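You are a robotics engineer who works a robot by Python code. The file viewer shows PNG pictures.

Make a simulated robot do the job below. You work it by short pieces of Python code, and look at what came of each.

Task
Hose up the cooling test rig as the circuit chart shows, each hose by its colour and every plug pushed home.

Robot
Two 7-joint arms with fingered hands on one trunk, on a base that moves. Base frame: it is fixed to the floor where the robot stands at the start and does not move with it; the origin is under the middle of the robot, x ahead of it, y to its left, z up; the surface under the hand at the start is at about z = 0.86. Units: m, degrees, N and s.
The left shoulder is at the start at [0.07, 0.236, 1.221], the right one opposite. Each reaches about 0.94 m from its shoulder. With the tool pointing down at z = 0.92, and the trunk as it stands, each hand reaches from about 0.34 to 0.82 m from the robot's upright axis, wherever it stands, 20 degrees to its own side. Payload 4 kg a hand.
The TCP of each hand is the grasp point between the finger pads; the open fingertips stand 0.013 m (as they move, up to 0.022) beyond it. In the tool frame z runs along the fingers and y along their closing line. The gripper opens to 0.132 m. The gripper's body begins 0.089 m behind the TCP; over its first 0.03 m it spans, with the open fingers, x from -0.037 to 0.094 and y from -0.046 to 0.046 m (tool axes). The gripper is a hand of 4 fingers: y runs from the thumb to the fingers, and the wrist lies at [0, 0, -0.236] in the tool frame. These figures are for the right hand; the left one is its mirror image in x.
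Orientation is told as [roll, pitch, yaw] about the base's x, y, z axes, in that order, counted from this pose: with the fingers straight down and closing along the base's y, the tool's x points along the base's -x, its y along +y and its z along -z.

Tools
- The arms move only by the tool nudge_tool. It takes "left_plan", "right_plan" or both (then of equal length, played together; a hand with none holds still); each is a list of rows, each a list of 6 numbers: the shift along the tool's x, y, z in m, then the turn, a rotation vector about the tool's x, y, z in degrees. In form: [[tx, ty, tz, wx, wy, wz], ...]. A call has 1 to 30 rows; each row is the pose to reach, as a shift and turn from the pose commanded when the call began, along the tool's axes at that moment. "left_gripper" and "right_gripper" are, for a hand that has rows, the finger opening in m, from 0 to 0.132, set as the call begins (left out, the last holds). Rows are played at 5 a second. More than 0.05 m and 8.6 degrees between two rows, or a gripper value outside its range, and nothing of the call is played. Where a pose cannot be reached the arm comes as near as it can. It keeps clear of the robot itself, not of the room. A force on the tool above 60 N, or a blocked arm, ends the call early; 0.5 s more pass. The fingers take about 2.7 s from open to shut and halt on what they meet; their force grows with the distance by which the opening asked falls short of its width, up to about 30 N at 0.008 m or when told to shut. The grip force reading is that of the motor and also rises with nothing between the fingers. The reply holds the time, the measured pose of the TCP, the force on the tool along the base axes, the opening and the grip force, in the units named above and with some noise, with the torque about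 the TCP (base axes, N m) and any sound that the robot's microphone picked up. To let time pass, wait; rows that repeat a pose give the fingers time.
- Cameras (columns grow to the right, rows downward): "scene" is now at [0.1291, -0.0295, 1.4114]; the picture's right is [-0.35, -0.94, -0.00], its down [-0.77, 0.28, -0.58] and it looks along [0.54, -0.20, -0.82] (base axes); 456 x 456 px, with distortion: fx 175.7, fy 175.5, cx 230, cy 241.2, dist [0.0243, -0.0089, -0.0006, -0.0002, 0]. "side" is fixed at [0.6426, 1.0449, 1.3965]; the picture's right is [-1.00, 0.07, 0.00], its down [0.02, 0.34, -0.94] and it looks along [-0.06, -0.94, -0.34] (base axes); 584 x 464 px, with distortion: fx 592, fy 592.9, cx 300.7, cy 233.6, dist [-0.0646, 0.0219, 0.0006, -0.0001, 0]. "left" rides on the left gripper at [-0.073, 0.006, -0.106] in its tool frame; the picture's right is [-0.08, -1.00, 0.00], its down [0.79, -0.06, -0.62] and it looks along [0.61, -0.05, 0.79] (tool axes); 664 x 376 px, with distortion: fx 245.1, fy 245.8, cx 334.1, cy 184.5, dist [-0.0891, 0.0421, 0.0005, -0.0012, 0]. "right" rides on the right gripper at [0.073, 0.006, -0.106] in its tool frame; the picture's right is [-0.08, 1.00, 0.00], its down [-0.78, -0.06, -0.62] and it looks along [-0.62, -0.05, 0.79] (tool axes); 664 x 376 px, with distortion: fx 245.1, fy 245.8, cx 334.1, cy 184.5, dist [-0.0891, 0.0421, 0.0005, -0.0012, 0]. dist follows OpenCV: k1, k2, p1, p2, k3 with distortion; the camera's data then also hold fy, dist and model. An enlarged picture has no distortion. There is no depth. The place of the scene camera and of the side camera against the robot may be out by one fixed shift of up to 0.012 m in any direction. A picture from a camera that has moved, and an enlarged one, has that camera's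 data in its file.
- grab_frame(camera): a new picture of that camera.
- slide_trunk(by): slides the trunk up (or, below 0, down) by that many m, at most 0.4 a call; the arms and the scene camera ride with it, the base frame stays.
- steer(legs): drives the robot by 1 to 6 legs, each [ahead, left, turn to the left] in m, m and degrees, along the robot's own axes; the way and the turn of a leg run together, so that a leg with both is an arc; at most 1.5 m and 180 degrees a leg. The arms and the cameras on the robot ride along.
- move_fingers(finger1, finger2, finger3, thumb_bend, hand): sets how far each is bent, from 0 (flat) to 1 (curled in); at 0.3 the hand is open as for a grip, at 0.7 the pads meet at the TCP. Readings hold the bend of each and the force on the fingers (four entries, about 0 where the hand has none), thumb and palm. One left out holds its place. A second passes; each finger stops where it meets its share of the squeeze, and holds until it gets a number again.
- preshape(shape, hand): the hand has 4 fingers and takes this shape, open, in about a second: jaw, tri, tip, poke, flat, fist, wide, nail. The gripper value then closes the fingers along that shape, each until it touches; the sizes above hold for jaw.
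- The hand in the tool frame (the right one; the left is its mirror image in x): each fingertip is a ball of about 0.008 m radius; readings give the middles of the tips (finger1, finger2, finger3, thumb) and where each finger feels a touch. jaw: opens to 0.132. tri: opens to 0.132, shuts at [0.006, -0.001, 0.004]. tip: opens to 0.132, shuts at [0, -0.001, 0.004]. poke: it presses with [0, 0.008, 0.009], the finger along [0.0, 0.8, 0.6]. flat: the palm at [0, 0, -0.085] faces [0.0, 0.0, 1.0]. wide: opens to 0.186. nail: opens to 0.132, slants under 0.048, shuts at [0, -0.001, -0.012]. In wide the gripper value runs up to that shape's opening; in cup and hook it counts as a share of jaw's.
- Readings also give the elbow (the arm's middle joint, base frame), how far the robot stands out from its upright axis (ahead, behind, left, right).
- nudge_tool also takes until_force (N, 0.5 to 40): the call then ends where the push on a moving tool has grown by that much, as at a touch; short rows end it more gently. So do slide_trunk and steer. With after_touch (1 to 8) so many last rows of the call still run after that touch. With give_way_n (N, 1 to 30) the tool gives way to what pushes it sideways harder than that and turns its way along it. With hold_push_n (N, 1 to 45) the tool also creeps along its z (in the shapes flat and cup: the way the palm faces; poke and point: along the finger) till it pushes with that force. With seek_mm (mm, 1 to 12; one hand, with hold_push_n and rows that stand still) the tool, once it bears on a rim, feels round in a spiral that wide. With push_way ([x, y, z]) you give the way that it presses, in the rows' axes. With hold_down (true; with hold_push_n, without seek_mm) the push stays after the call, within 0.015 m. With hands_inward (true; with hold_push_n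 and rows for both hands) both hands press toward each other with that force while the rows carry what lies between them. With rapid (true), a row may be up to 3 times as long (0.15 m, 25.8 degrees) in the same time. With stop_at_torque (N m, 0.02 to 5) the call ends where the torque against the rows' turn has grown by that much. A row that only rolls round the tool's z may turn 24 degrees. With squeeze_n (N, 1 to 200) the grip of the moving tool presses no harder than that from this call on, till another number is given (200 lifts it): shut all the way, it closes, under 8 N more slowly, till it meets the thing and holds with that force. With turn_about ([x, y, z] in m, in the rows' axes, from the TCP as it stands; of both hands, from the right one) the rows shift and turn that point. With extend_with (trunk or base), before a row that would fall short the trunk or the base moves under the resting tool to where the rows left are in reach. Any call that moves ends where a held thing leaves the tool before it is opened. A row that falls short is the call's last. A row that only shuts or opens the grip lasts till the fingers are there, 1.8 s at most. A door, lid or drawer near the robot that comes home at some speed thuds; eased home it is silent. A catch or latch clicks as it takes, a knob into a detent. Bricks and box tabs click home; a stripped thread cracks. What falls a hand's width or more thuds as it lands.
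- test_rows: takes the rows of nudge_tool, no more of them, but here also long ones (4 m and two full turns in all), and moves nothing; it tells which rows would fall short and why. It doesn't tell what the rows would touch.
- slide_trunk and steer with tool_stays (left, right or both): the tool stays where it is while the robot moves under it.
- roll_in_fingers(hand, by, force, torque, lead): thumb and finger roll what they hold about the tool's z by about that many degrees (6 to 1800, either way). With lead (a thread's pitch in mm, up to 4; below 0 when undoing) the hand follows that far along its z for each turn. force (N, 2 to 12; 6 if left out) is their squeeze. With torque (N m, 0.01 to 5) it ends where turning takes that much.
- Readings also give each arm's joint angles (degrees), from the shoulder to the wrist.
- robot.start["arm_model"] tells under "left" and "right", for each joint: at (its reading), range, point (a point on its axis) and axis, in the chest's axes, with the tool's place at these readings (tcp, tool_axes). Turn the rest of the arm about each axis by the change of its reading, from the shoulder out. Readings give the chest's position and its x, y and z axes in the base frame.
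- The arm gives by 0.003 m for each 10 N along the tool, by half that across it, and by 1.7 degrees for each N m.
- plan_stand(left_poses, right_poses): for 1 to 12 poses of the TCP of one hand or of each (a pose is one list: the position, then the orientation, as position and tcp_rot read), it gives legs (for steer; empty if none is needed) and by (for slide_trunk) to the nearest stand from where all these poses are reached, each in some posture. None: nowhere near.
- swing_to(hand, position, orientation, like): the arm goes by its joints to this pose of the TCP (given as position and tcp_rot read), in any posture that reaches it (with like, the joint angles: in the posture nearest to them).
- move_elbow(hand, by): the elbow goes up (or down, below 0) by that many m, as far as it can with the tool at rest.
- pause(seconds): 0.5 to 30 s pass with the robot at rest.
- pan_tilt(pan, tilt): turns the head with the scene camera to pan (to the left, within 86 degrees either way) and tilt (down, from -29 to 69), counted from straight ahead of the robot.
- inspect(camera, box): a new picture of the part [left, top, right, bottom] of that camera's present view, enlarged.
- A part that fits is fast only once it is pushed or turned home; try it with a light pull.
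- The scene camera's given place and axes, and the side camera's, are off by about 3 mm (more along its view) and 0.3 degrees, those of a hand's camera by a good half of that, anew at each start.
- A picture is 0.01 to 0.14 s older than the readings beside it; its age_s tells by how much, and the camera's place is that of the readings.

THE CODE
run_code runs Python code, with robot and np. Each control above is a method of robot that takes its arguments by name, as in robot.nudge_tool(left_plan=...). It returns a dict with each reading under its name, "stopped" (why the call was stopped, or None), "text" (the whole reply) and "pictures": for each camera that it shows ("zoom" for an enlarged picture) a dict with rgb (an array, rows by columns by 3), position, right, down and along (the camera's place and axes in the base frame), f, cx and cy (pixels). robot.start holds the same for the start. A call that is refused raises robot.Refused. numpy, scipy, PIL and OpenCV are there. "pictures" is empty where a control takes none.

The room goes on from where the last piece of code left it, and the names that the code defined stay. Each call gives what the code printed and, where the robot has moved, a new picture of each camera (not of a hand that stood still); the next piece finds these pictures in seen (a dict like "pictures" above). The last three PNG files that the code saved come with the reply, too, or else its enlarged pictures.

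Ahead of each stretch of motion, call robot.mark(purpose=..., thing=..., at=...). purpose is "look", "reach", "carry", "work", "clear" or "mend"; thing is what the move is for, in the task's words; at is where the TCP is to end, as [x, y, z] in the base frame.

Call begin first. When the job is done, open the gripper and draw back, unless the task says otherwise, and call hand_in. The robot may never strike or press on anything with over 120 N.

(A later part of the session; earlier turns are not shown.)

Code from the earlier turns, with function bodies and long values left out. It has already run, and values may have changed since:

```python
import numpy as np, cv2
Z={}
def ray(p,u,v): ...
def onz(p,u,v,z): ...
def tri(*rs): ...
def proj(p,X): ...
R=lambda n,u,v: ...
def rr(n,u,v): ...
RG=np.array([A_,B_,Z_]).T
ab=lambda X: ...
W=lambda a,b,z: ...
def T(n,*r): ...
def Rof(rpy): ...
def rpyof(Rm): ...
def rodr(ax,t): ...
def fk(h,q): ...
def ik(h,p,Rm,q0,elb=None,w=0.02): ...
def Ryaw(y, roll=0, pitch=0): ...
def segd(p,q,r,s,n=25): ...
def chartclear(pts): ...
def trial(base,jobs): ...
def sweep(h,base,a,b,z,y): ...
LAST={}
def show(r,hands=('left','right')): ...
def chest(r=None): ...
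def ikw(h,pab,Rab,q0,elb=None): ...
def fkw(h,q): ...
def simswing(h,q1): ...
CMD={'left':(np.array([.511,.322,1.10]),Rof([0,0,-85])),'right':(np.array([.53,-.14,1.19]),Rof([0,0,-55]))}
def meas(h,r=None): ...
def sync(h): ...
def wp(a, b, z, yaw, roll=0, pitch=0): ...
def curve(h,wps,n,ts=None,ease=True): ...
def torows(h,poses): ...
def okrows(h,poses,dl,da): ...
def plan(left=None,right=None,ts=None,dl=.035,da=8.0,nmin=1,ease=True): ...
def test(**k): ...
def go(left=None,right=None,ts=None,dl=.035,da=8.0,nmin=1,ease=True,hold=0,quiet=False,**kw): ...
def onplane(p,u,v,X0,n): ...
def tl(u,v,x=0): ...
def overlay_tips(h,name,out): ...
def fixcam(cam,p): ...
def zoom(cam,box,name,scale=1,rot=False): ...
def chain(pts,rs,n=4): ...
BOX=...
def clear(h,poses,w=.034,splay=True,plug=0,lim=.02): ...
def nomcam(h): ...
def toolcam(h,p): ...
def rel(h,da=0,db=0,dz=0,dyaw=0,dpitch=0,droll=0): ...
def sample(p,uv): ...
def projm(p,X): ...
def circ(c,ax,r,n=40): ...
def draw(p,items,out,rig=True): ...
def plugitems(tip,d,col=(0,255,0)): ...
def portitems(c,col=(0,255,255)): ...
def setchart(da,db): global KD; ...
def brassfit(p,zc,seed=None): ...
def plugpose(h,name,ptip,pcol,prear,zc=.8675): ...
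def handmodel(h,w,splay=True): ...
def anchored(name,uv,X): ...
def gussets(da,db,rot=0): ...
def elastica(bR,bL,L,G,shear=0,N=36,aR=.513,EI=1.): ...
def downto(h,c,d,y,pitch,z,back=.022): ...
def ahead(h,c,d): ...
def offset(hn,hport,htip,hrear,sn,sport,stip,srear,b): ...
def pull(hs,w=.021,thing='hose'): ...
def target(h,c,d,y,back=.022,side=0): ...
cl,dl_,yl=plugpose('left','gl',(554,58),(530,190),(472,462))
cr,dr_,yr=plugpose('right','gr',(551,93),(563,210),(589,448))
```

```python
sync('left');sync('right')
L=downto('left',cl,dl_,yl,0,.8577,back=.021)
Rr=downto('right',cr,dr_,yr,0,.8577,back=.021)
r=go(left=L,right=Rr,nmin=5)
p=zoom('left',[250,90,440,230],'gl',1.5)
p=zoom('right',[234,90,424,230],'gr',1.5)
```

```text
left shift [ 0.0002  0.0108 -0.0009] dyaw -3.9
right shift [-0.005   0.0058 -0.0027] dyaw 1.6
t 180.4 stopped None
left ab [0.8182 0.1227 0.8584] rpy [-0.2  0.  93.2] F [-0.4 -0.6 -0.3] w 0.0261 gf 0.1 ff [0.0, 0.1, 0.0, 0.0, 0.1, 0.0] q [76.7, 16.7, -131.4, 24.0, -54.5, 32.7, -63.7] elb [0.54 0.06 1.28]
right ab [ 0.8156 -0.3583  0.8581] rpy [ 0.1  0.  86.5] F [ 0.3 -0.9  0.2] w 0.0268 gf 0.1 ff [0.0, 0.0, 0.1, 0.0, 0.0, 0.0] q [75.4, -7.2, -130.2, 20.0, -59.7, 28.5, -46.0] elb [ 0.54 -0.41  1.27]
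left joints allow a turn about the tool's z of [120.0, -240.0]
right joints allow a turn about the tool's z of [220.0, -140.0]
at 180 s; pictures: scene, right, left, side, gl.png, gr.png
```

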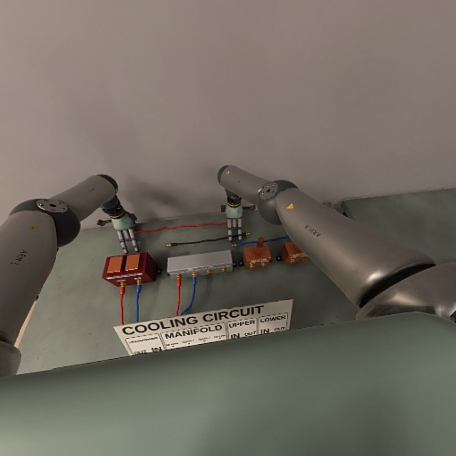

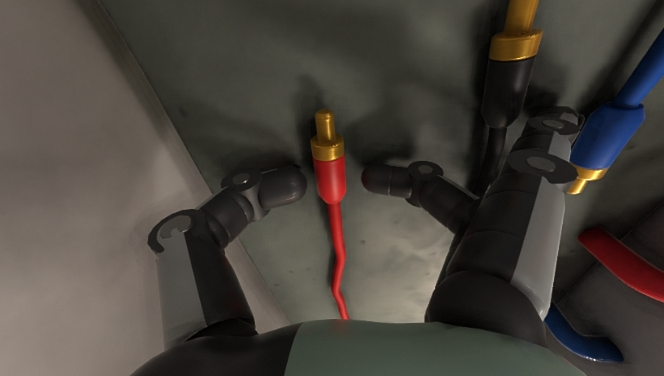

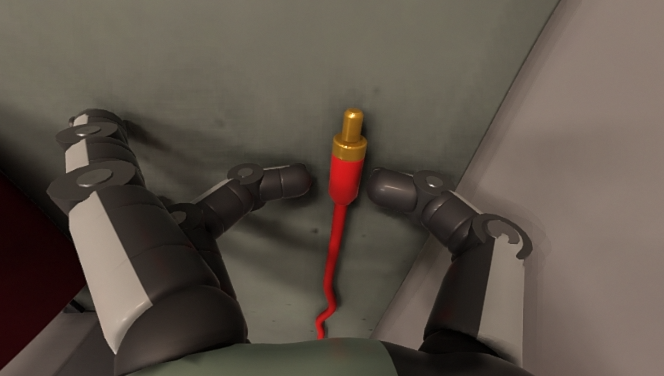

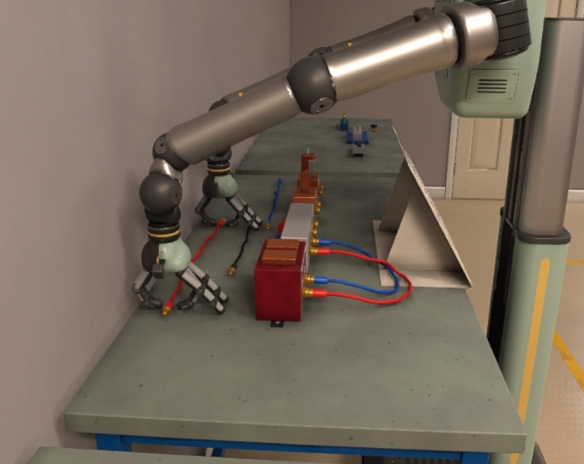

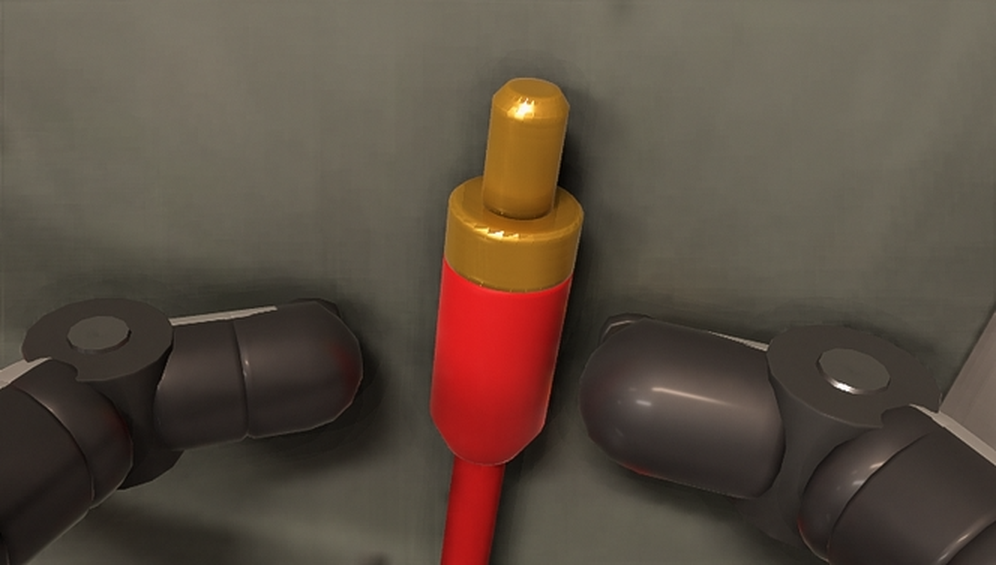

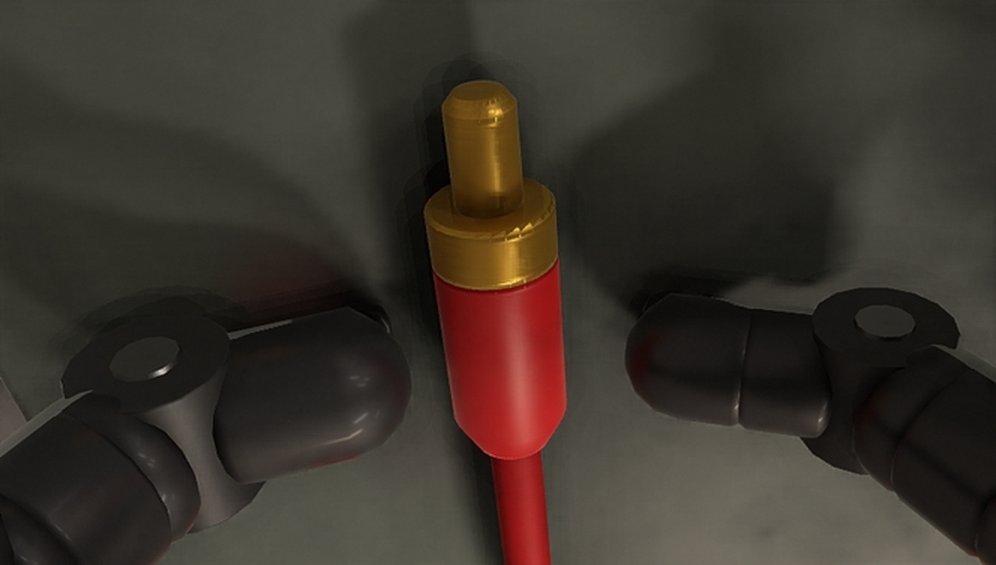

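```python
cl,dl_,yl=plugpose('left','gl',(532,88),(517,205),(480,452))
cr,dr_,yr=plugpose('right','gr',(479,91),(490,206),(516,444))
a1=ahead('left',cl,dl_);a2=ahead('right',cr,dr_)
if .019<a1<.0235 and .019<a2<.0235:
    r=go(left=[rel('left',0,0,-.0005)],right=[rel('right',0,0,-.0003)],nmin=6,left_gripper=0,right_gripper=0,squeeze_n=22)
    p=zoom('left',[250,90,440,230],'gl',1.5)
    p=zoom('right',[234,90,424,230],'gr',1.5)
```

```text
left collar [0.8201 0.1423 0.8675] [0.8196 0.1438 0.8675] len 0.0513 yaw 92.6
right collar [ 0.8143 -0.3801  0.8675] [ 0.8146 -0.3793  0.8675] len 0.049 yaw -93.5
left collar ahead 0.0202 side -0.0027
right collar ahead 0.0215 side 0.0001
t 183.1 stopped None
left ab [0.8128 0.1216 0.8615] rpy [ 0.6 -0.1 93.2] F [-1.9  0.5  5.3] w 0.0084 gf 22.0 ff [3.2, 17.7, 2.8, 0.1, 16.5, 0.0] q [76.8, 16.0, -133.1, 23.1, -54.8, 34.8, -63.4] elb [0.54 0.06 1.28]
right ab [ 0.8101 -0.3577  0.8618] rpy [ 0.9  0.  86.5] F [-3.7  0.6  5.3] w 0.0096 gf 22.2 ff [3.0, 17.7, 3.0, 0.0, 17.5, 0.0] q [75.6, -7.5, -131.6, 19.8, -59.9, 30.5, -45.7] elb [ 0.54 -0.42  1.28]
left_touch [[-0.0229, 0.0909, 0.0033], [-0.0001, 0.0039, -0.0114], [0.0236, 0.0918, 0.0021], [-0.0004, -0.0093, -0.0104]]
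right_touch [[0.0228, 0.0908, 0.003], [-0.0011, 0.0062, -0.0113], [-0.0224, 0.0916, 0.0032], [-0.0001, -0.0092, -0.0117]]
left joints allow a turn about the tool's z of [120.0, -240.0]
right joints allow a turn about the tool's z of [220.0, -140.0]
at 183 s; pictures: scene, right, left, side, gl.png, gr.png
```

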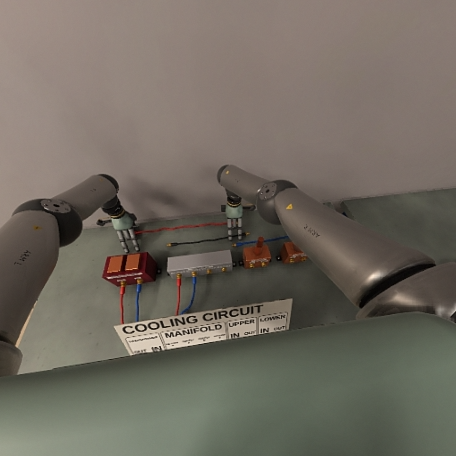

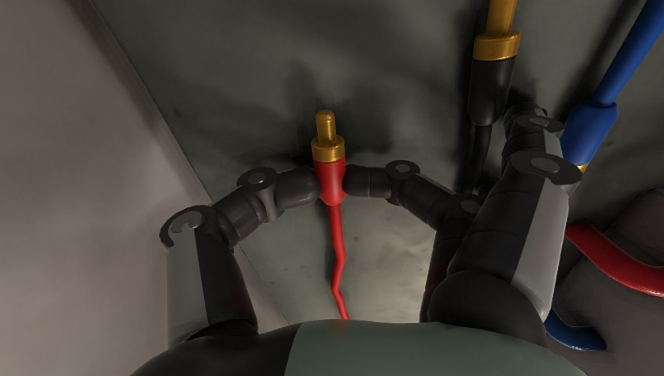

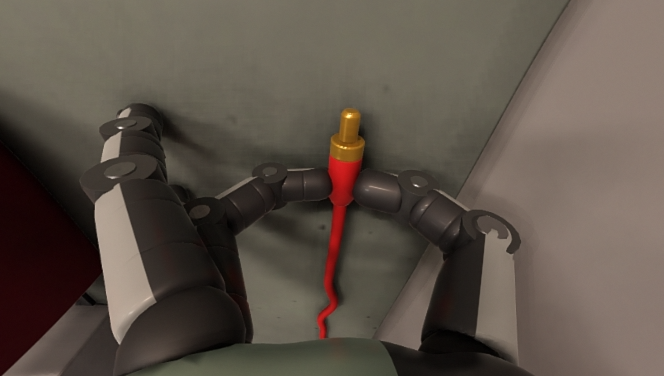

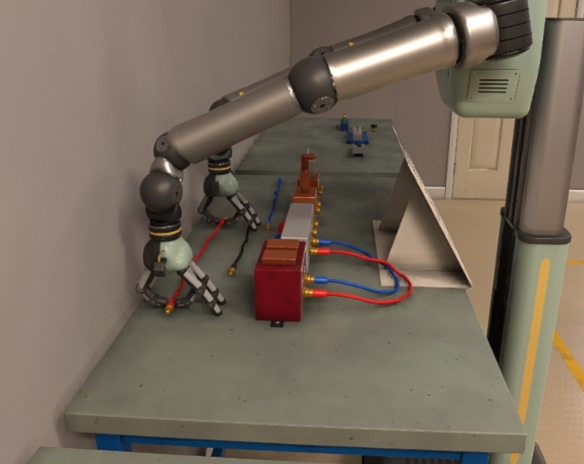

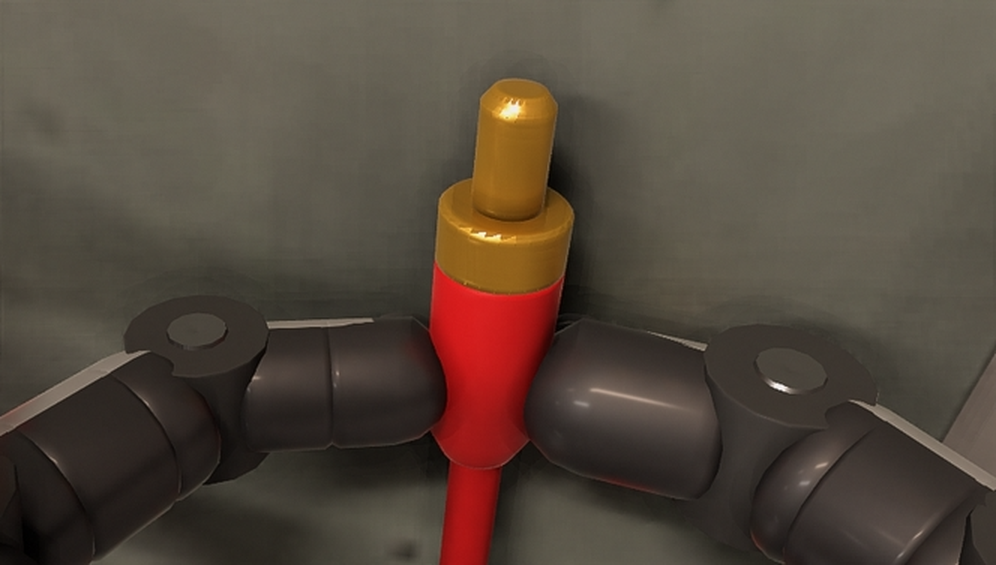

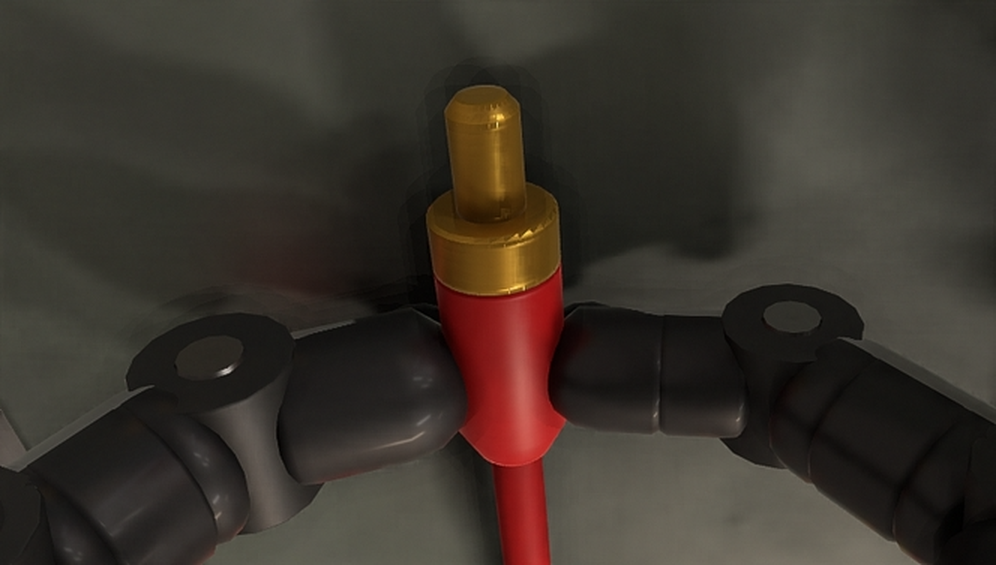

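```python
print(BOX)
print(CMD['left'][0],CMD['right'][0])
L1=[wp(.815,.121,.885,93),wp(.785,.075,1.00,92),wp(.715,-.04,1.095,90),wp(.60,-.165,1.112,89),wp(.515,-.205,1.095,86)]
R1=[wp(.812,-.357,.885,86.5),wp(.785,-.403,1.00,88),wp(.715,-.517,1.095,90),wp(.60,-.641,1.112,91),wp(.515,-.680,1.095,94)]
clear('left',L1,.012,lim=.05);clear('right',R1,.012,lim=.05)
test(left=L1,right=R1)
```

```text
{'trafo': (0.5625, 0.642, -0.005, 0.155, 0.86, 0.967), 'tblocks': (0.568, 0.635, 0.01, 0.14, 0.86, 0.982), 'manif': (0.5625, 0.621, -0.317, -0.068, 0.86, 0.948), 'upper': (0.5625, 0.621, -0.468, -0.372, 0.86, 0.95), 'lower': (0.5625, 0.621, -0.631, -0.535, 0.86, 0.952), 'urod': (0.579, 0.603, -0.432, -0.408, 0.86, 1.05), 'lrod': (0.572, 0.61, -0.602, -0.564, 0.86, 1.005), 'lpin': (0.586, 0.596, -0.588, -0.578, 0.86, 1.036), 'pipeR': (0.62, 0.65, -0.276, -0.258, 0.86, 0.912), 'pipeB': (0.62, 0.65, -0.2, -0.182, 0.86, 0.912), 'wall': (0.89, 1.2, -2, 2, 0, 2), 'cbase': (0.20900000000000002, 0.406, -0.427, -0.008999999999999994, 0.86, 0.866), 'T_OUT': (0.5485, 0.563, 0.09230000000000001, 0.1143, 0.892, 0.914), 'T_IN': (0.5485, 0.563, 0.032, 0.05399999999999999, 0.892, 0.914), 'RET_A': (0.5485, 0.563, -0.1134, -0.09140000000000001, 0.892, 0.914), 'SUP_A': (0.5485, 0.563, -0.17450000000000002, -0.1525, 0.892, 0.914), 'SUP_B': (0.5485, 0.563, -0.23450000000000001, -0.2125, 0.892, 0.914), 'RET_B': (0.5485, 0.563, -0.2943, -0.2723, 0.892, 0.914), 'U_IN': (0.5485, 0.563, -0.40700000000000003, -0.385, 0.892, 0.914), 'U_OUT': (0.5485, 0.563, -0.4556, -0.4336, 0.892, 0.914), 'L_IN': (0.5485, 0.563, -0.5697, -0.5477, 0.892, 0.914), 'L_OUT': (0.5485, 0.563, -0.6175, -0.5955, 0.892, 0.914)}
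[0.8128 0.1216 0.8615] [ 0.8101 -0.3577  0.8618]
left clear: {'wall': (0.0061, 'thumb', 0), 'trafo': (0.0434, 'f13', 1), 'tblocks': (0.0483, 'f13', 1), 'chart': (0.0476, 'f13', 4)}
right clear: {'wall': (0.0091, 'thumb', 0), 'urod': (0.0403, 'f13', 2)}
23 rows: right hand would fall short: row 23 (row 23: joint 3, 5 at its end (1 is at the shoulder); short by 0.015 m and 1.0 degrees; another posture of the arm reaches the last pose; with extend_with the robot looks for a place from which the rows are in reach)
left fingertips at the last pose, as now bent (base frame): [[0.398, -0.235, 1.09], [0.472, -0.275, 1.1], [0.387, -0.28, 1.091], [0.497, -0.281, 1.102]]
right fingertips at the last pose, as now bent (base frame): [[0.318, -0.765, 1.088], [0.399, -0.748, 1.098], [0.321, -0.719, 1.088], [0.425, -0.75, 1.099]]
at 183 s; pictures: scene, side
```

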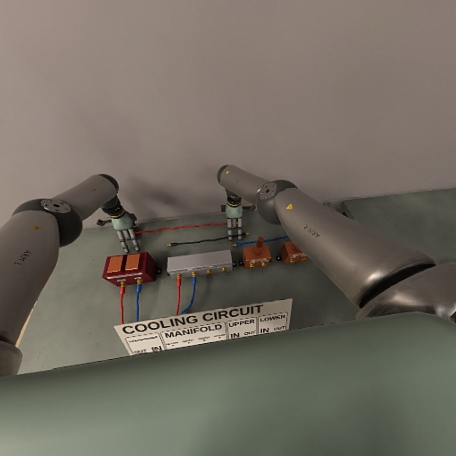

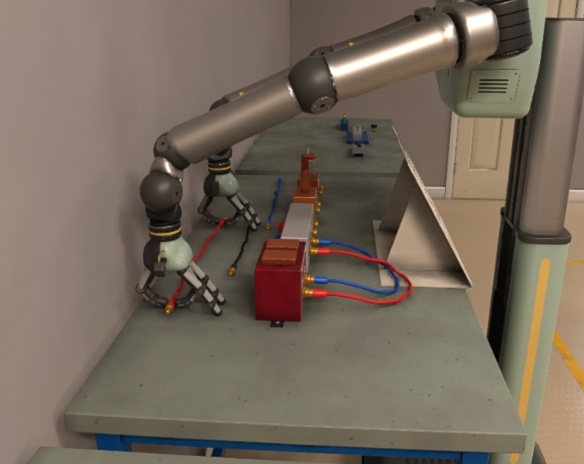

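```python
print([(j['range']) for j in robot.start['arm_model']['right']['joints']] if 'joints' in robot.start['arm_model']['right'] else robot.start['arm_model']['right'].keys())
for zz,zm,yy in ((1.04,1.10,96),(1.05,1.10,100),(1.03,1.095,100)):
    L1=[wp(.815,.121,.885,93),wp(.785,.075,1.00,92),wp(.715,-.04,1.088,90),wp(.60,-.165,zm,89),wp(.545,-.198,zm-.008,87),wp(.515,-.208,zz,180-yy)]
    R1=[wp(.812,-.357,.885,86.5),wp(.785,-.403,1.00,88),wp(.715,-.517,1.088,90),wp(.60,-.641,zm,91),wp(.545,-.673,zm-.008,93),wp(.515,-.680,zz,yy)]
    clear('left',L1,.012,lim=.04);clear('right',R1,.012,lim=.04)
    test(left=L1,right=R1)
```

```text
dict_keys(['at', 'range', 'point', 'axis', 'slides', 'tcp', 'tool_axes', 'ax'])
left clear: {'wall': (0.0061, 'thumb', 0)}
right clear: {'wall': (0.0091, 'thumb', 0), 'urod': (0.038, 'f13', 2)}
23 rows: every row is in reach
left fingertips at the last pose, as now bent (base frame): [[0.399, -0.235, 1.035], [0.472, -0.278, 1.045], [0.387, -0.28, 1.036], [0.497, -0.284, 1.047]]
right fingertips at the last pose, as now bent (base frame): [[0.319, -0.768, 1.033], [0.4, -0.748, 1.043], [0.321, -0.722, 1.033], [0.426, -0.749, 1.044]]
left clear: {'wall': (0.0061, 'thumb', 0)}
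right clear: {'wall': (0.0091, 'thumb', 0), 'urod': (0.038, 'f13', 2)}
23 rows: every row is in reach
left fingertips at the last pose, as now bent (base frame): [[0.403, -0.23, 1.046], [0.472, -0.277, 1.055], [0.387, -0.273, 1.046], [0.497, -0.285, 1.057]]
right fingertips at the last pose, as now bent (base frame): [[0.321, -0.774, 1.043], [0.4, -0.749, 1.053], [0.319, -0.728, 1.043], [0.426, -0.748, 1.054]]
left clear: {'wall': (0.0061, 'thumb', 0)}
right clear: {'wall': (0.0091, 'thumb', 0), 'urod': (0.038, 'f13', 2)}
24 rows: every row is in reach
left fingertips at the last pose, as now bent (base frame): [[0.403, -0.23, 1.026], [0.472, -0.277, 1.035], [0.387, -0.273, 1.026], [0.497, -0.285, 1.037]]
right fingertips at the last pose, as now bent (base frame): [[0.321, -0.774, 1.023], [0.4, -0.749, 1.033], [0.32, -0.728, 1.023], [0.426, -0.748, 1.034]]
at 183 s; pictures: scene, side
```

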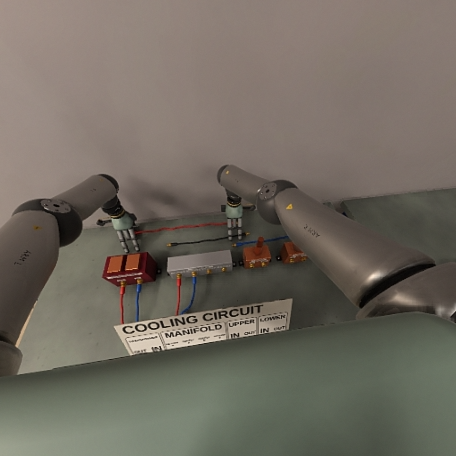

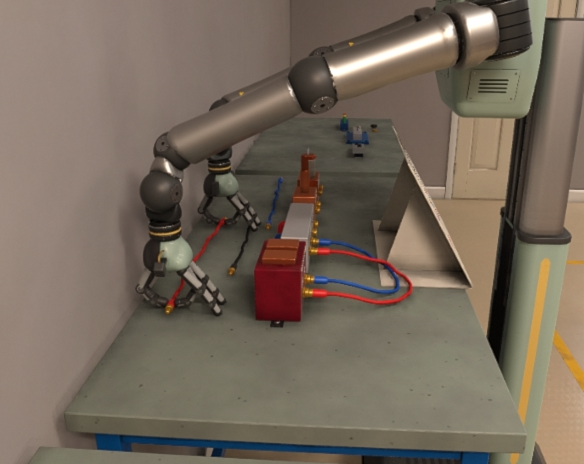

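```python
robot.mark(purpose='carry',thing='long red hose to manifold RETURN B and Lower OUT',at=list(W(.498,-.283,.891)))
L1=[wp(.813,.121,.885,93),wp(.785,.075,1.00,92),wp(.715,-.04,1.088,90),wp(.665,-.105,1.10,90)]
R1=[wp(.811,-.357,.885,86.5),wp(.785,-.403,1.00,88),wp(.715,-.517,1.088,90),wp(.665,-.582,1.10,90)]
r=go(left=L1,right=R1,dl=.028)
```

```text
t 188.1 stopped None
left ab [ 0.6663 -0.1069  1.0968] rpy [-0.5 -0.2 89.7] F [-0.1 -0.5 -0.6] w 0.0074 gf 22.0 ff [0.0, 17.7, 0.0, 0.0, 16.1, 0.1] q [112.8, 28.2, -116.2, 104.2, -70.5, 14.9, -16.3] elb [0.51 0.13 1.49]
right ab [ 0.6625 -0.5844  1.0931] rpy [-0.8 -0.2 89.6] F [ 0.2 -0.1 -0.8] w 0.0081 gf 22.1 ff [0.1, 18.7, 0.1, 0.0, 17.9, 0.1] q [116.8, 53.3, -122.4, 104.2, -75.3, 11.9, -41.5] elb [ 0.42 -0.74  1.47]
left_touch [None, [0.0005, 0.0051, -0.0112], None, [-0.0002, -0.0094, -0.0116]]
right_touch [None, [0.0004, 0.006, -0.012], None, [-0.0005, -0.0089, -0.0102]]
left joints allow a turn about the tool's z of [160.0, -190.0]
right joints allow a turn about the tool's z of [210.0, -130.0]
at 188 s; pictures: scene, right, left, side
```

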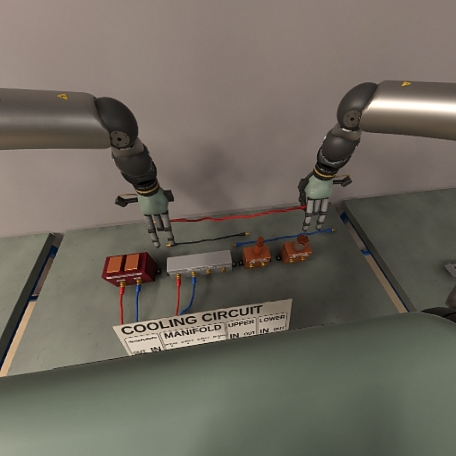

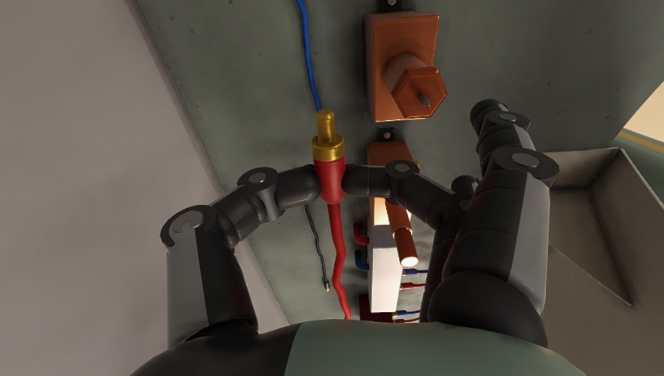

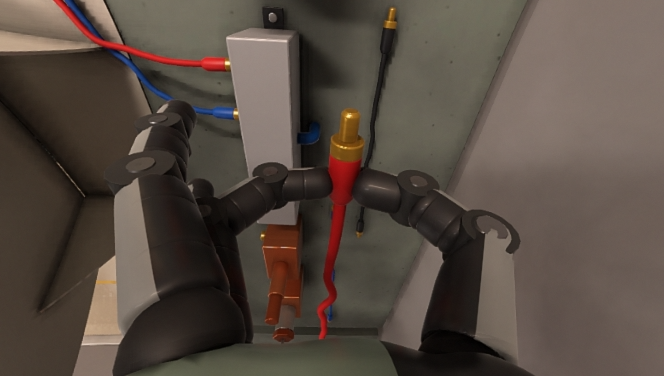

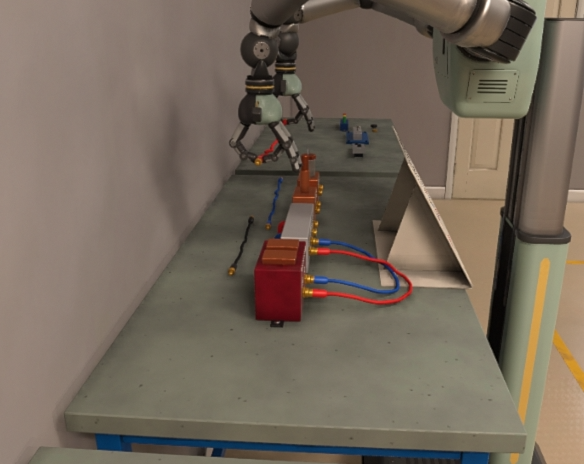

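```python
p=zoom('scene',[150,205,350,275],'sc1',1.6)
def tcpfor(a,b,yaw,roll,z=.9015,pz=-.0105,py=-.0015):
    Rm=Rof([roll,0,yaw]);p=np.array([a,b,z])-Rm@[0,py,pz];return (p,Rm)
FL=tcpfor(.501,-.283,0,10);FR=tcpfor(.501,-.606,180,-10);print(FL[0],FR[0])
cb=(FL[0][1]+FR[0][1])/2;sf=FL[0][1]-FR[0][1]
path=[(.60,1.103,0,.477,-.405),(.545,1.095,3,.476,-.435),(.515,1.05,12,.472,cb),(.508,1.005,30,.452,cb),(.505,.975,45,.428,cb)]
L2=[wp(a,c+s/2,z,90-t,t/9) for a,z,t,s,c in path];R2=[wp(a,c-s/2,z,90+t,-t/9) for a,z,t,s,c in path]
path3=[(.503,.95,60,.395,cb),(.502,.925,75,.358,cb),(.501,.903,87,sf+.006,cb)]
L3=[wp(a,c+s/2,z,90-t,t/9) for a,z,t,s,c in path3]+[FL];R3=[wp(a,c-s/2,z,90+t,-t/9) for a,z,t,s,c in path3]+[FR]
clear('left',L2+L3,.012,lim=.03);clear('right',R2+R3,.012,lim=.03)
test(left=L2+L3,right=R2+R3,dl=.05,da=8.5)
S=dict(CMD)
CMD['left']=FL;CMD['right']=FR
clear('left',[rel('left',.026)],.012,lim=.02);clear('right',[rel('right',.026)],.012,lim=.02)
CMD.update(S)
```

```text
[ 0.501  -0.2797  0.8914] [ 0.501  -0.6057  0.8909]
left clear: {'SUP_A': (0.0183, 'f13', 8), 'SUP_B': (0.0179, 'f13', 8), 'manif': (0.029, 'f13', 8)}
right clear: {'lrod': (0.0054, 'cam', 8), 'lpin': (0.0197, 'cam', 8), 'lower': (0.0265, 'cam', 8)}
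17 rows: every row is in reach
left fingertips at the last pose, as now bent (base frame): [[0.493, -0.276, 0.895], [0.46, -0.341, 0.898], [0.448, -0.267, 0.895], [0.457, -0.366, 0.895]]
right fingertips at the last pose, as now bent (base frame): [[0.423, -0.75, 0.874], [0.409, -0.684, 0.901], [0.377, -0.743, 0.874], [0.412, -0.66, 0.907]]
left clear: {'SUP_A': (0.0016, 'f13', 0), 'SUP_B': (0.0016, 'f13', 0), 'manif': (0.003, 'f13', 0), 'RET_B': (0.0128, 'thumb', 0)}
right clear: {'lrod': (0.0051, 'body', 0), 'lpin': (0.0194, 'cam', 0), 'L_IN': (0.0115, 'thumb', 0), 'L_OUT': (0.0128, 'thumb', 0)}
at 188 s; pictures: scene, side, sc1.png
```

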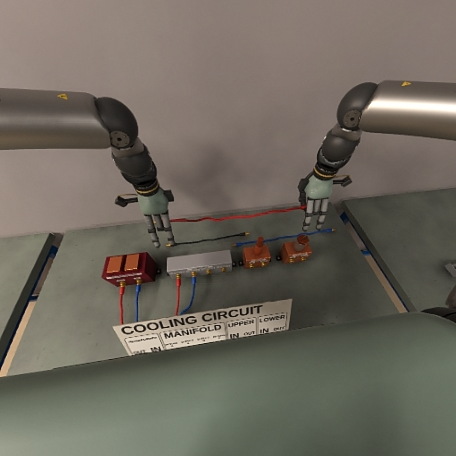

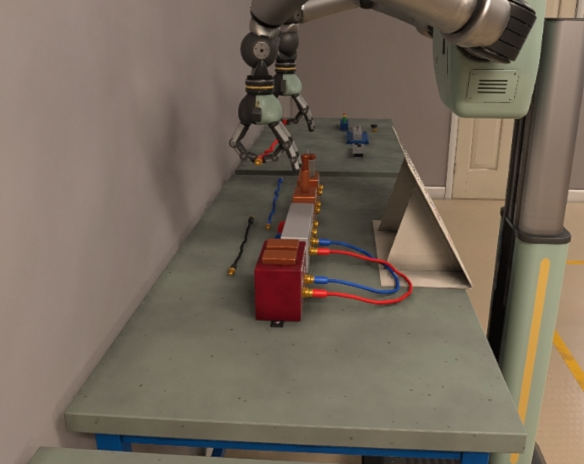

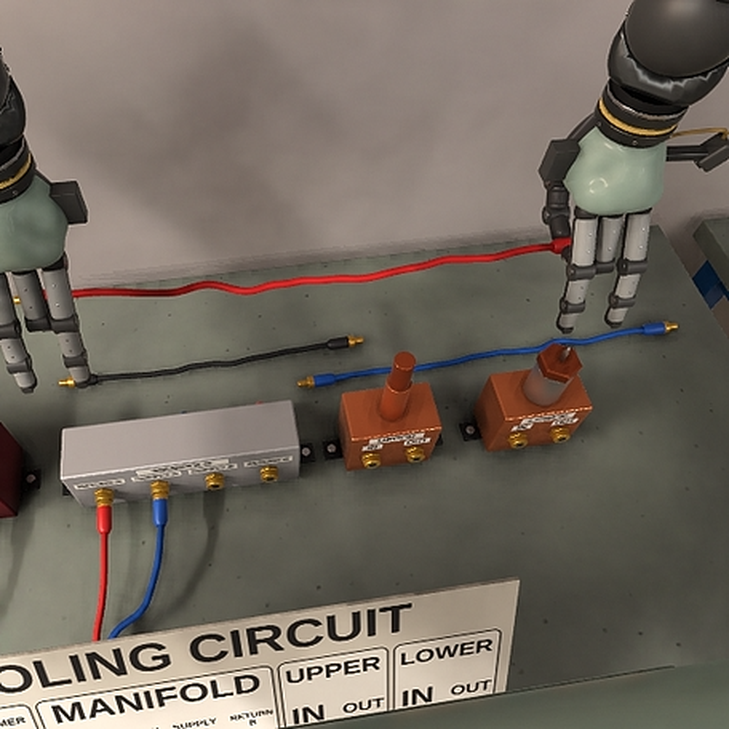

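```python
for n,px in dict(SUP_A=(159,492),SUP_B=(213,483),RET_B=(268,476),U_IN=(372,463),U_OUT=(415,457),L_IN=(517,442),L_OUT=(562,437)).items():
    print(n,ab(onplane(Z['sc1'],*px,W(.548,0,.9),RG[:,0])) if False else ab(onz(Z['sc1'],*px,.9015)))
for n,px in dict(blkL=(59,383),blkR=(363,341),blkRc=(349,342),bluL=(298,383),bluLc=(309,382),bluR=(679,326),bluRc=(666,327)).items(): print(n,ab(onz(Z['sc1'],*px,.8675)))
Lx=L2+L3[:2];Rx=R2+R3[:2]
r=go(left=Lx,right=Rx,ts=[.11,.22,.35,.5,.65,.82,1],nmin=30)
```

```text
SUP_A [ 0.5483 -0.1513  0.9015]
SUP_B [ 0.5506 -0.21    0.9015]
RET_B [ 0.5503 -0.2705  0.9015]
U_IN [ 0.5497 -0.3868  0.9015]
U_OUT [ 0.5501 -0.4358  0.9015]
L_IN [ 0.5522 -0.5546  0.9015]
L_OUT [ 0.5511 -0.6073  0.9015]
blkL [ 0.7248 -0.0256  0.8675]
blkR [ 0.7347 -0.4166  0.8675]
blkRc [ 0.7357 -0.3981  0.8675]
bluL [ 0.6832 -0.3232  0.8675]
bluLc [ 0.6828 -0.3371  0.8675]
bluR [ 0.7003 -0.8373  0.8675]
bluRc [ 0.7011 -0.8194  0.8675]
t 195.0 stopped None
left ab [ 0.5056 -0.2638  0.9183] rpy [ 8.4 -0.5 15.2] F [ 0.3 -1.1 -0.1] w 0.007 gf 21.8 ff [0.1, 17.4, 0.0, 0.0, 16.1, 0.1] q [96.9, -7.8, -125.6, 103.8, -60.0, 2.6, -56.0] elb [ 0.55 -0.08  1.4 ]
right ab [ 0.5036 -0.622   0.9253] rpy [ -8.5   0.1 165.2] F [-0.5  0.1 -0.2] w 0.008 gf 21.5 ff [0.0, 18.6, 0.0, 0.0, 17.4, 0.0] q [96.3, 81.1, -126.6, 121.1, -55.9, -9.2, -130.5] elb [ 0.29 -0.82  1.37]
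left_touch [None, [-0.0002, 0.0051, -0.0098], None, [0.0002, -0.0096, -0.0113]]
right_touch [None, [0.0001, 0.0053, -0.0109], None, [0.0001, -0.0087, -0.0111]]
left joints allow a turn about the tool's z of [120.0, -230.0]
right joints allow a turn about the tool's z of [300.0, -40.0]
at 195 s; pictures: scene, right, left, side
```

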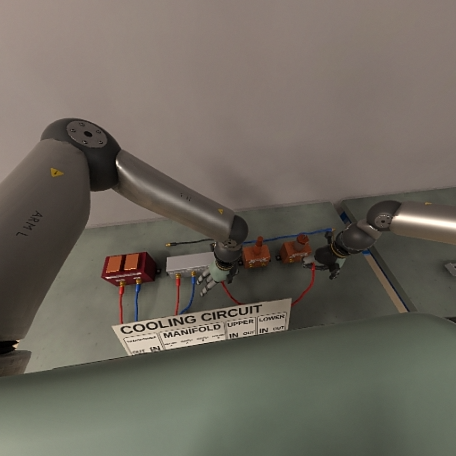

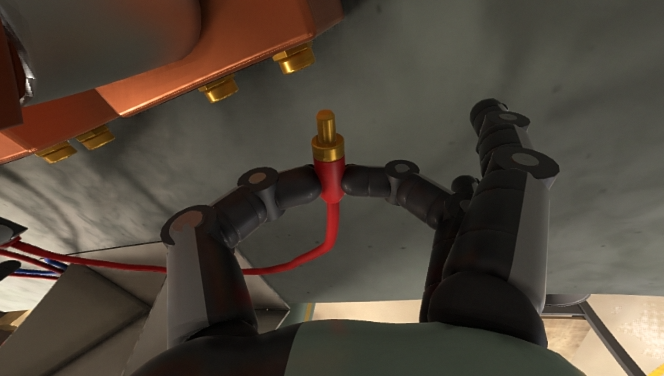

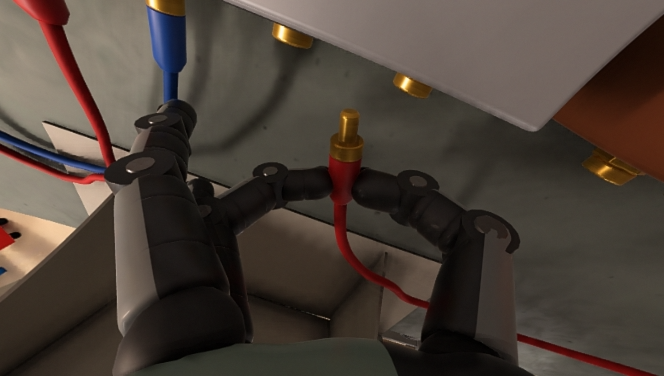

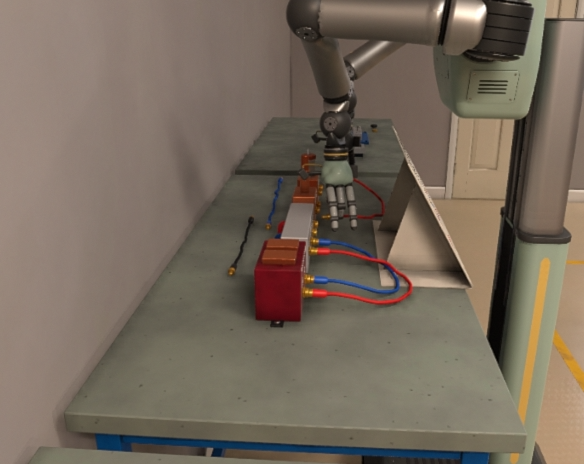

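```python
p=zoom('left',[250,0,470,170],'gl',1.4)
p=zoom('right',[0,0,400,200],'gr',1.6)
p=zoom('scene',[260,205,360,305],'sc2',1.6)
```

```text
at 195 s; pictures: gl.png, gr.png, sc2.png
```

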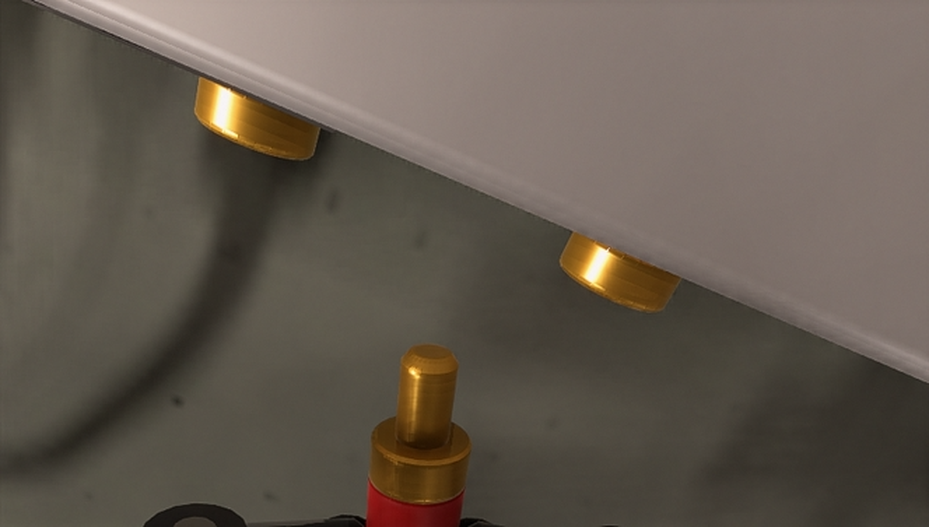

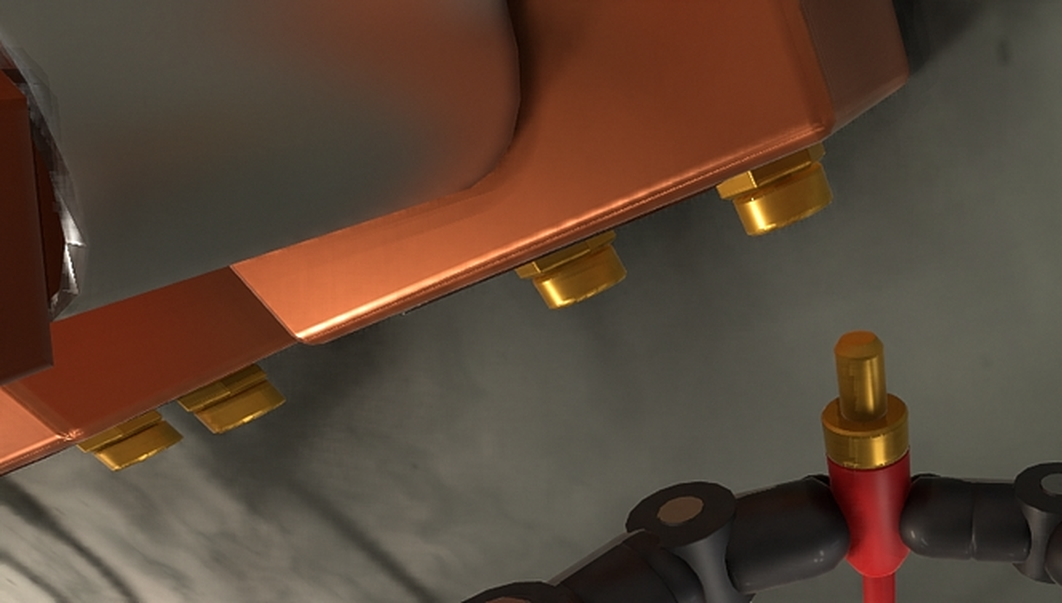

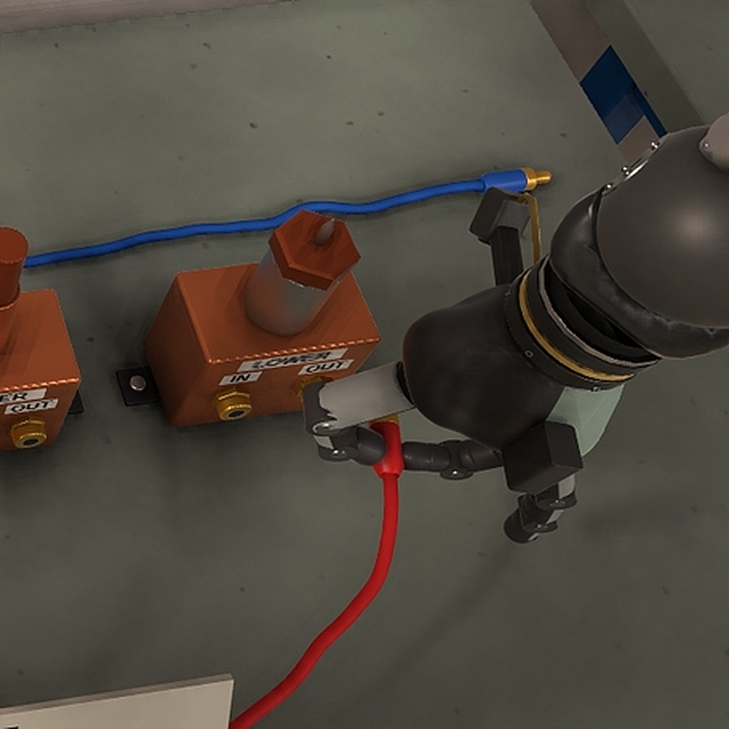

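```python
for n,z,px in (('SUP_B','gl',(255,138)),('RET_B','gl',(611,289)),('L_OUT','gr',(791,218)),('L_IN','gr',(590,291)),('U_OUT','gr',(250,417)),('U_IN','gr',(147,454))):
    print(n,ab(onz(Z[z],*px,.9015)))
print('scene L_IN',ab(onz(Z['sc2'],236,412,.9015)),'U_OUT',ab(onz(Z['sc2'],31,438,.9015)))
for px in ((269,245),(302,210),(345,219),(361,256),(327,280),(286,268)): print(ab(onz(Z['sc2'],*px,1.005)))
print('top',[ab(onz(Z['sc2'],*px,.952)) for px in ((180,271),(209,361),(381,340))])
print('top r',[ab(onz(Z['gr'],*px,.952)) for px in ((300,337),(828,128))])
print('rod base',[ab(onz(Z['gr'],*px,.952)) for px in ((519,100),(510,155),(470,188),(512,0))])
print('cam',ab(Z['gr']['position']))
P,Rm=meas('right')
for q in ([.073,.006,-.106],[.095,.006,-.115],[.08,.02,-.12],[.08,-.01,-.12]):
    X=RG@(P+Rm@q);print(q,proj(Z['sc2'],X))
```

```text
SUP_B [ 0.5487 -0.2197  0.9015]
RET_B [ 0.5489 -0.2808  0.9015]
L_OUT [ 0.551  -0.6171  0.9015]
L_IN [ 0.551  -0.568   0.9015]
U_OUT [ 0.5506 -0.4487  0.9015]
U_IN [ 0.5508 -0.3991  0.9015]
scene L_IN [ 0.5485 -0.5571  0.9015] U_OUT [ 0.549  -0.4381  0.9015]
[ 0.5948 -0.5585  1.005 ]
[ 0.6135 -0.583   1.005 ]
[ 0.6049 -0.6034  1.005 ]
[ 0.5817 -0.6031  1.005 ]
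[ 0.5703 -0.5806  1.005 ]
[ 0.5801 -0.5624  1.005 ]
top [array([ 0.6156, -0.5315,  0.952 ]), array([ 0.5586, -0.5299,  0.952 ]), array([ 0.558 , -0.6261,  0.952 ])]
top r [array([ 0.5649, -0.5549,  0.952 ]), array([ 0.5642, -0.6423,  0.952 ])]
rod base [array([ 0.5779, -0.6096,  0.952 ]), array([ 0.5738, -0.6047,  0.952 ]), array([ 0.5725, -0.5971,  0.952 ]), array([ 0.5852, -0.6149,  0.952 ])]
cam [ 0.5669 -0.6622  1.0313]
[0.073, 0.006, -0.106] [502.1673 238.2753]
[0.095, 0.006, -0.115] [505.6982 192.1697]
[0.08, 0.02, -0.12] [544.377 216.544]
[0.08, -0.01, -0.12] [486.4364 205.5623]
at 195 s; pictures: none, as the robot has not moved
```

```python
PB=dict(SUP_B=-.2205,RET_B=-.2815,U_IN=-.399,U_OUT=-.448,L_IN=-.5675,L_OUT=-.6165)
for k,b in PB.items(): BOX[k]=(.5485,.563,b-.011,b+.011,.892,.914)
BOX['lower']=(.5625,.621,-.641,-.543,.86,.95);BOX['upper']=(.5625,.621,-.472,-.375,.86,.95)
BOX['lrod']=(.571,.614,-.615,-.570,.86,1.005);BOX['lpin']=(.587,.597,-.597,-.587,.86,1.036);BOX['urod']=(.579,.605,-.436,-.411,.86,1.05)
FL=tcpfor(.501,PB['RET_B'],0,10);FR=tcpfor(.501,PB['L_OUT'],180,-10)
L4=[wp(.501,FL[0][1]+.004,.903,4,9.5),FL];R4=[wp(.501,FR[0][1]-.003,.903,176,-9.5),FR]
clear('left',L4,.012,lim=.02);clear('right',R4,.012,lim=.02)
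r=go(left=L4,right=R4,nmin=9)
p=zoom('left',[270,40,430,200],'gl',1.4)
p=zoom('right',[240,40,400,200],'gr',1.4)
p=zoom('side',[300,170,400,250],'gs',1.8)
```

```text
left clear: {'SUP_A': (0.0179, 'f13', 1), 'SUP_B': (0.0174, 'f13', 1)}
right clear: {'lrod': (0.0029, 'cam', 1)}
t 197.3 stopped None
left ab [ 0.5004 -0.2772  0.8908] rpy [ 9.8 -0.3 -0.4] F [ 0.6 -0.4  0.4] w 0.007 gf 21.5 ff [0.1, 17.5, 0.0, 0.0, 16.4, 0.1] q [87.9, -9.9, -122.8, 97.3, -67.4, -3.8, -73.5] elb [ 0.55 -0.1   1.35]
right ab [ 0.5029 -0.6158  0.8901] rpy [  -9.9    0.2 -179.7] F [-0.2 -0.6  0.3] w 0.0079 gf 21.5 ff [0.1, 18.5, 0.1, 0.1, 17.4, 0.0] q [84.4, 77.1, -120.8, 115.0, -51.2, -7.6, -147.8] elb [ 0.32 -0.82  1.36]
left_touch [None, [0.0001, 0.0046, -0.0099], None, [-0.0011, -0.009, -0.0113]]
right_touch [None, [0.0004, 0.0051, -0.0111], None, [0.0003, -0.0084, -0.0113]]
left joints allow a turn about the tool's z of [110.0, -250.0]
right joints allow a turn about the tool's z of [320.0, -20.0]
at 198 s; pictures: scene, right, left, side, gl.png, gr.png, gs.png
```

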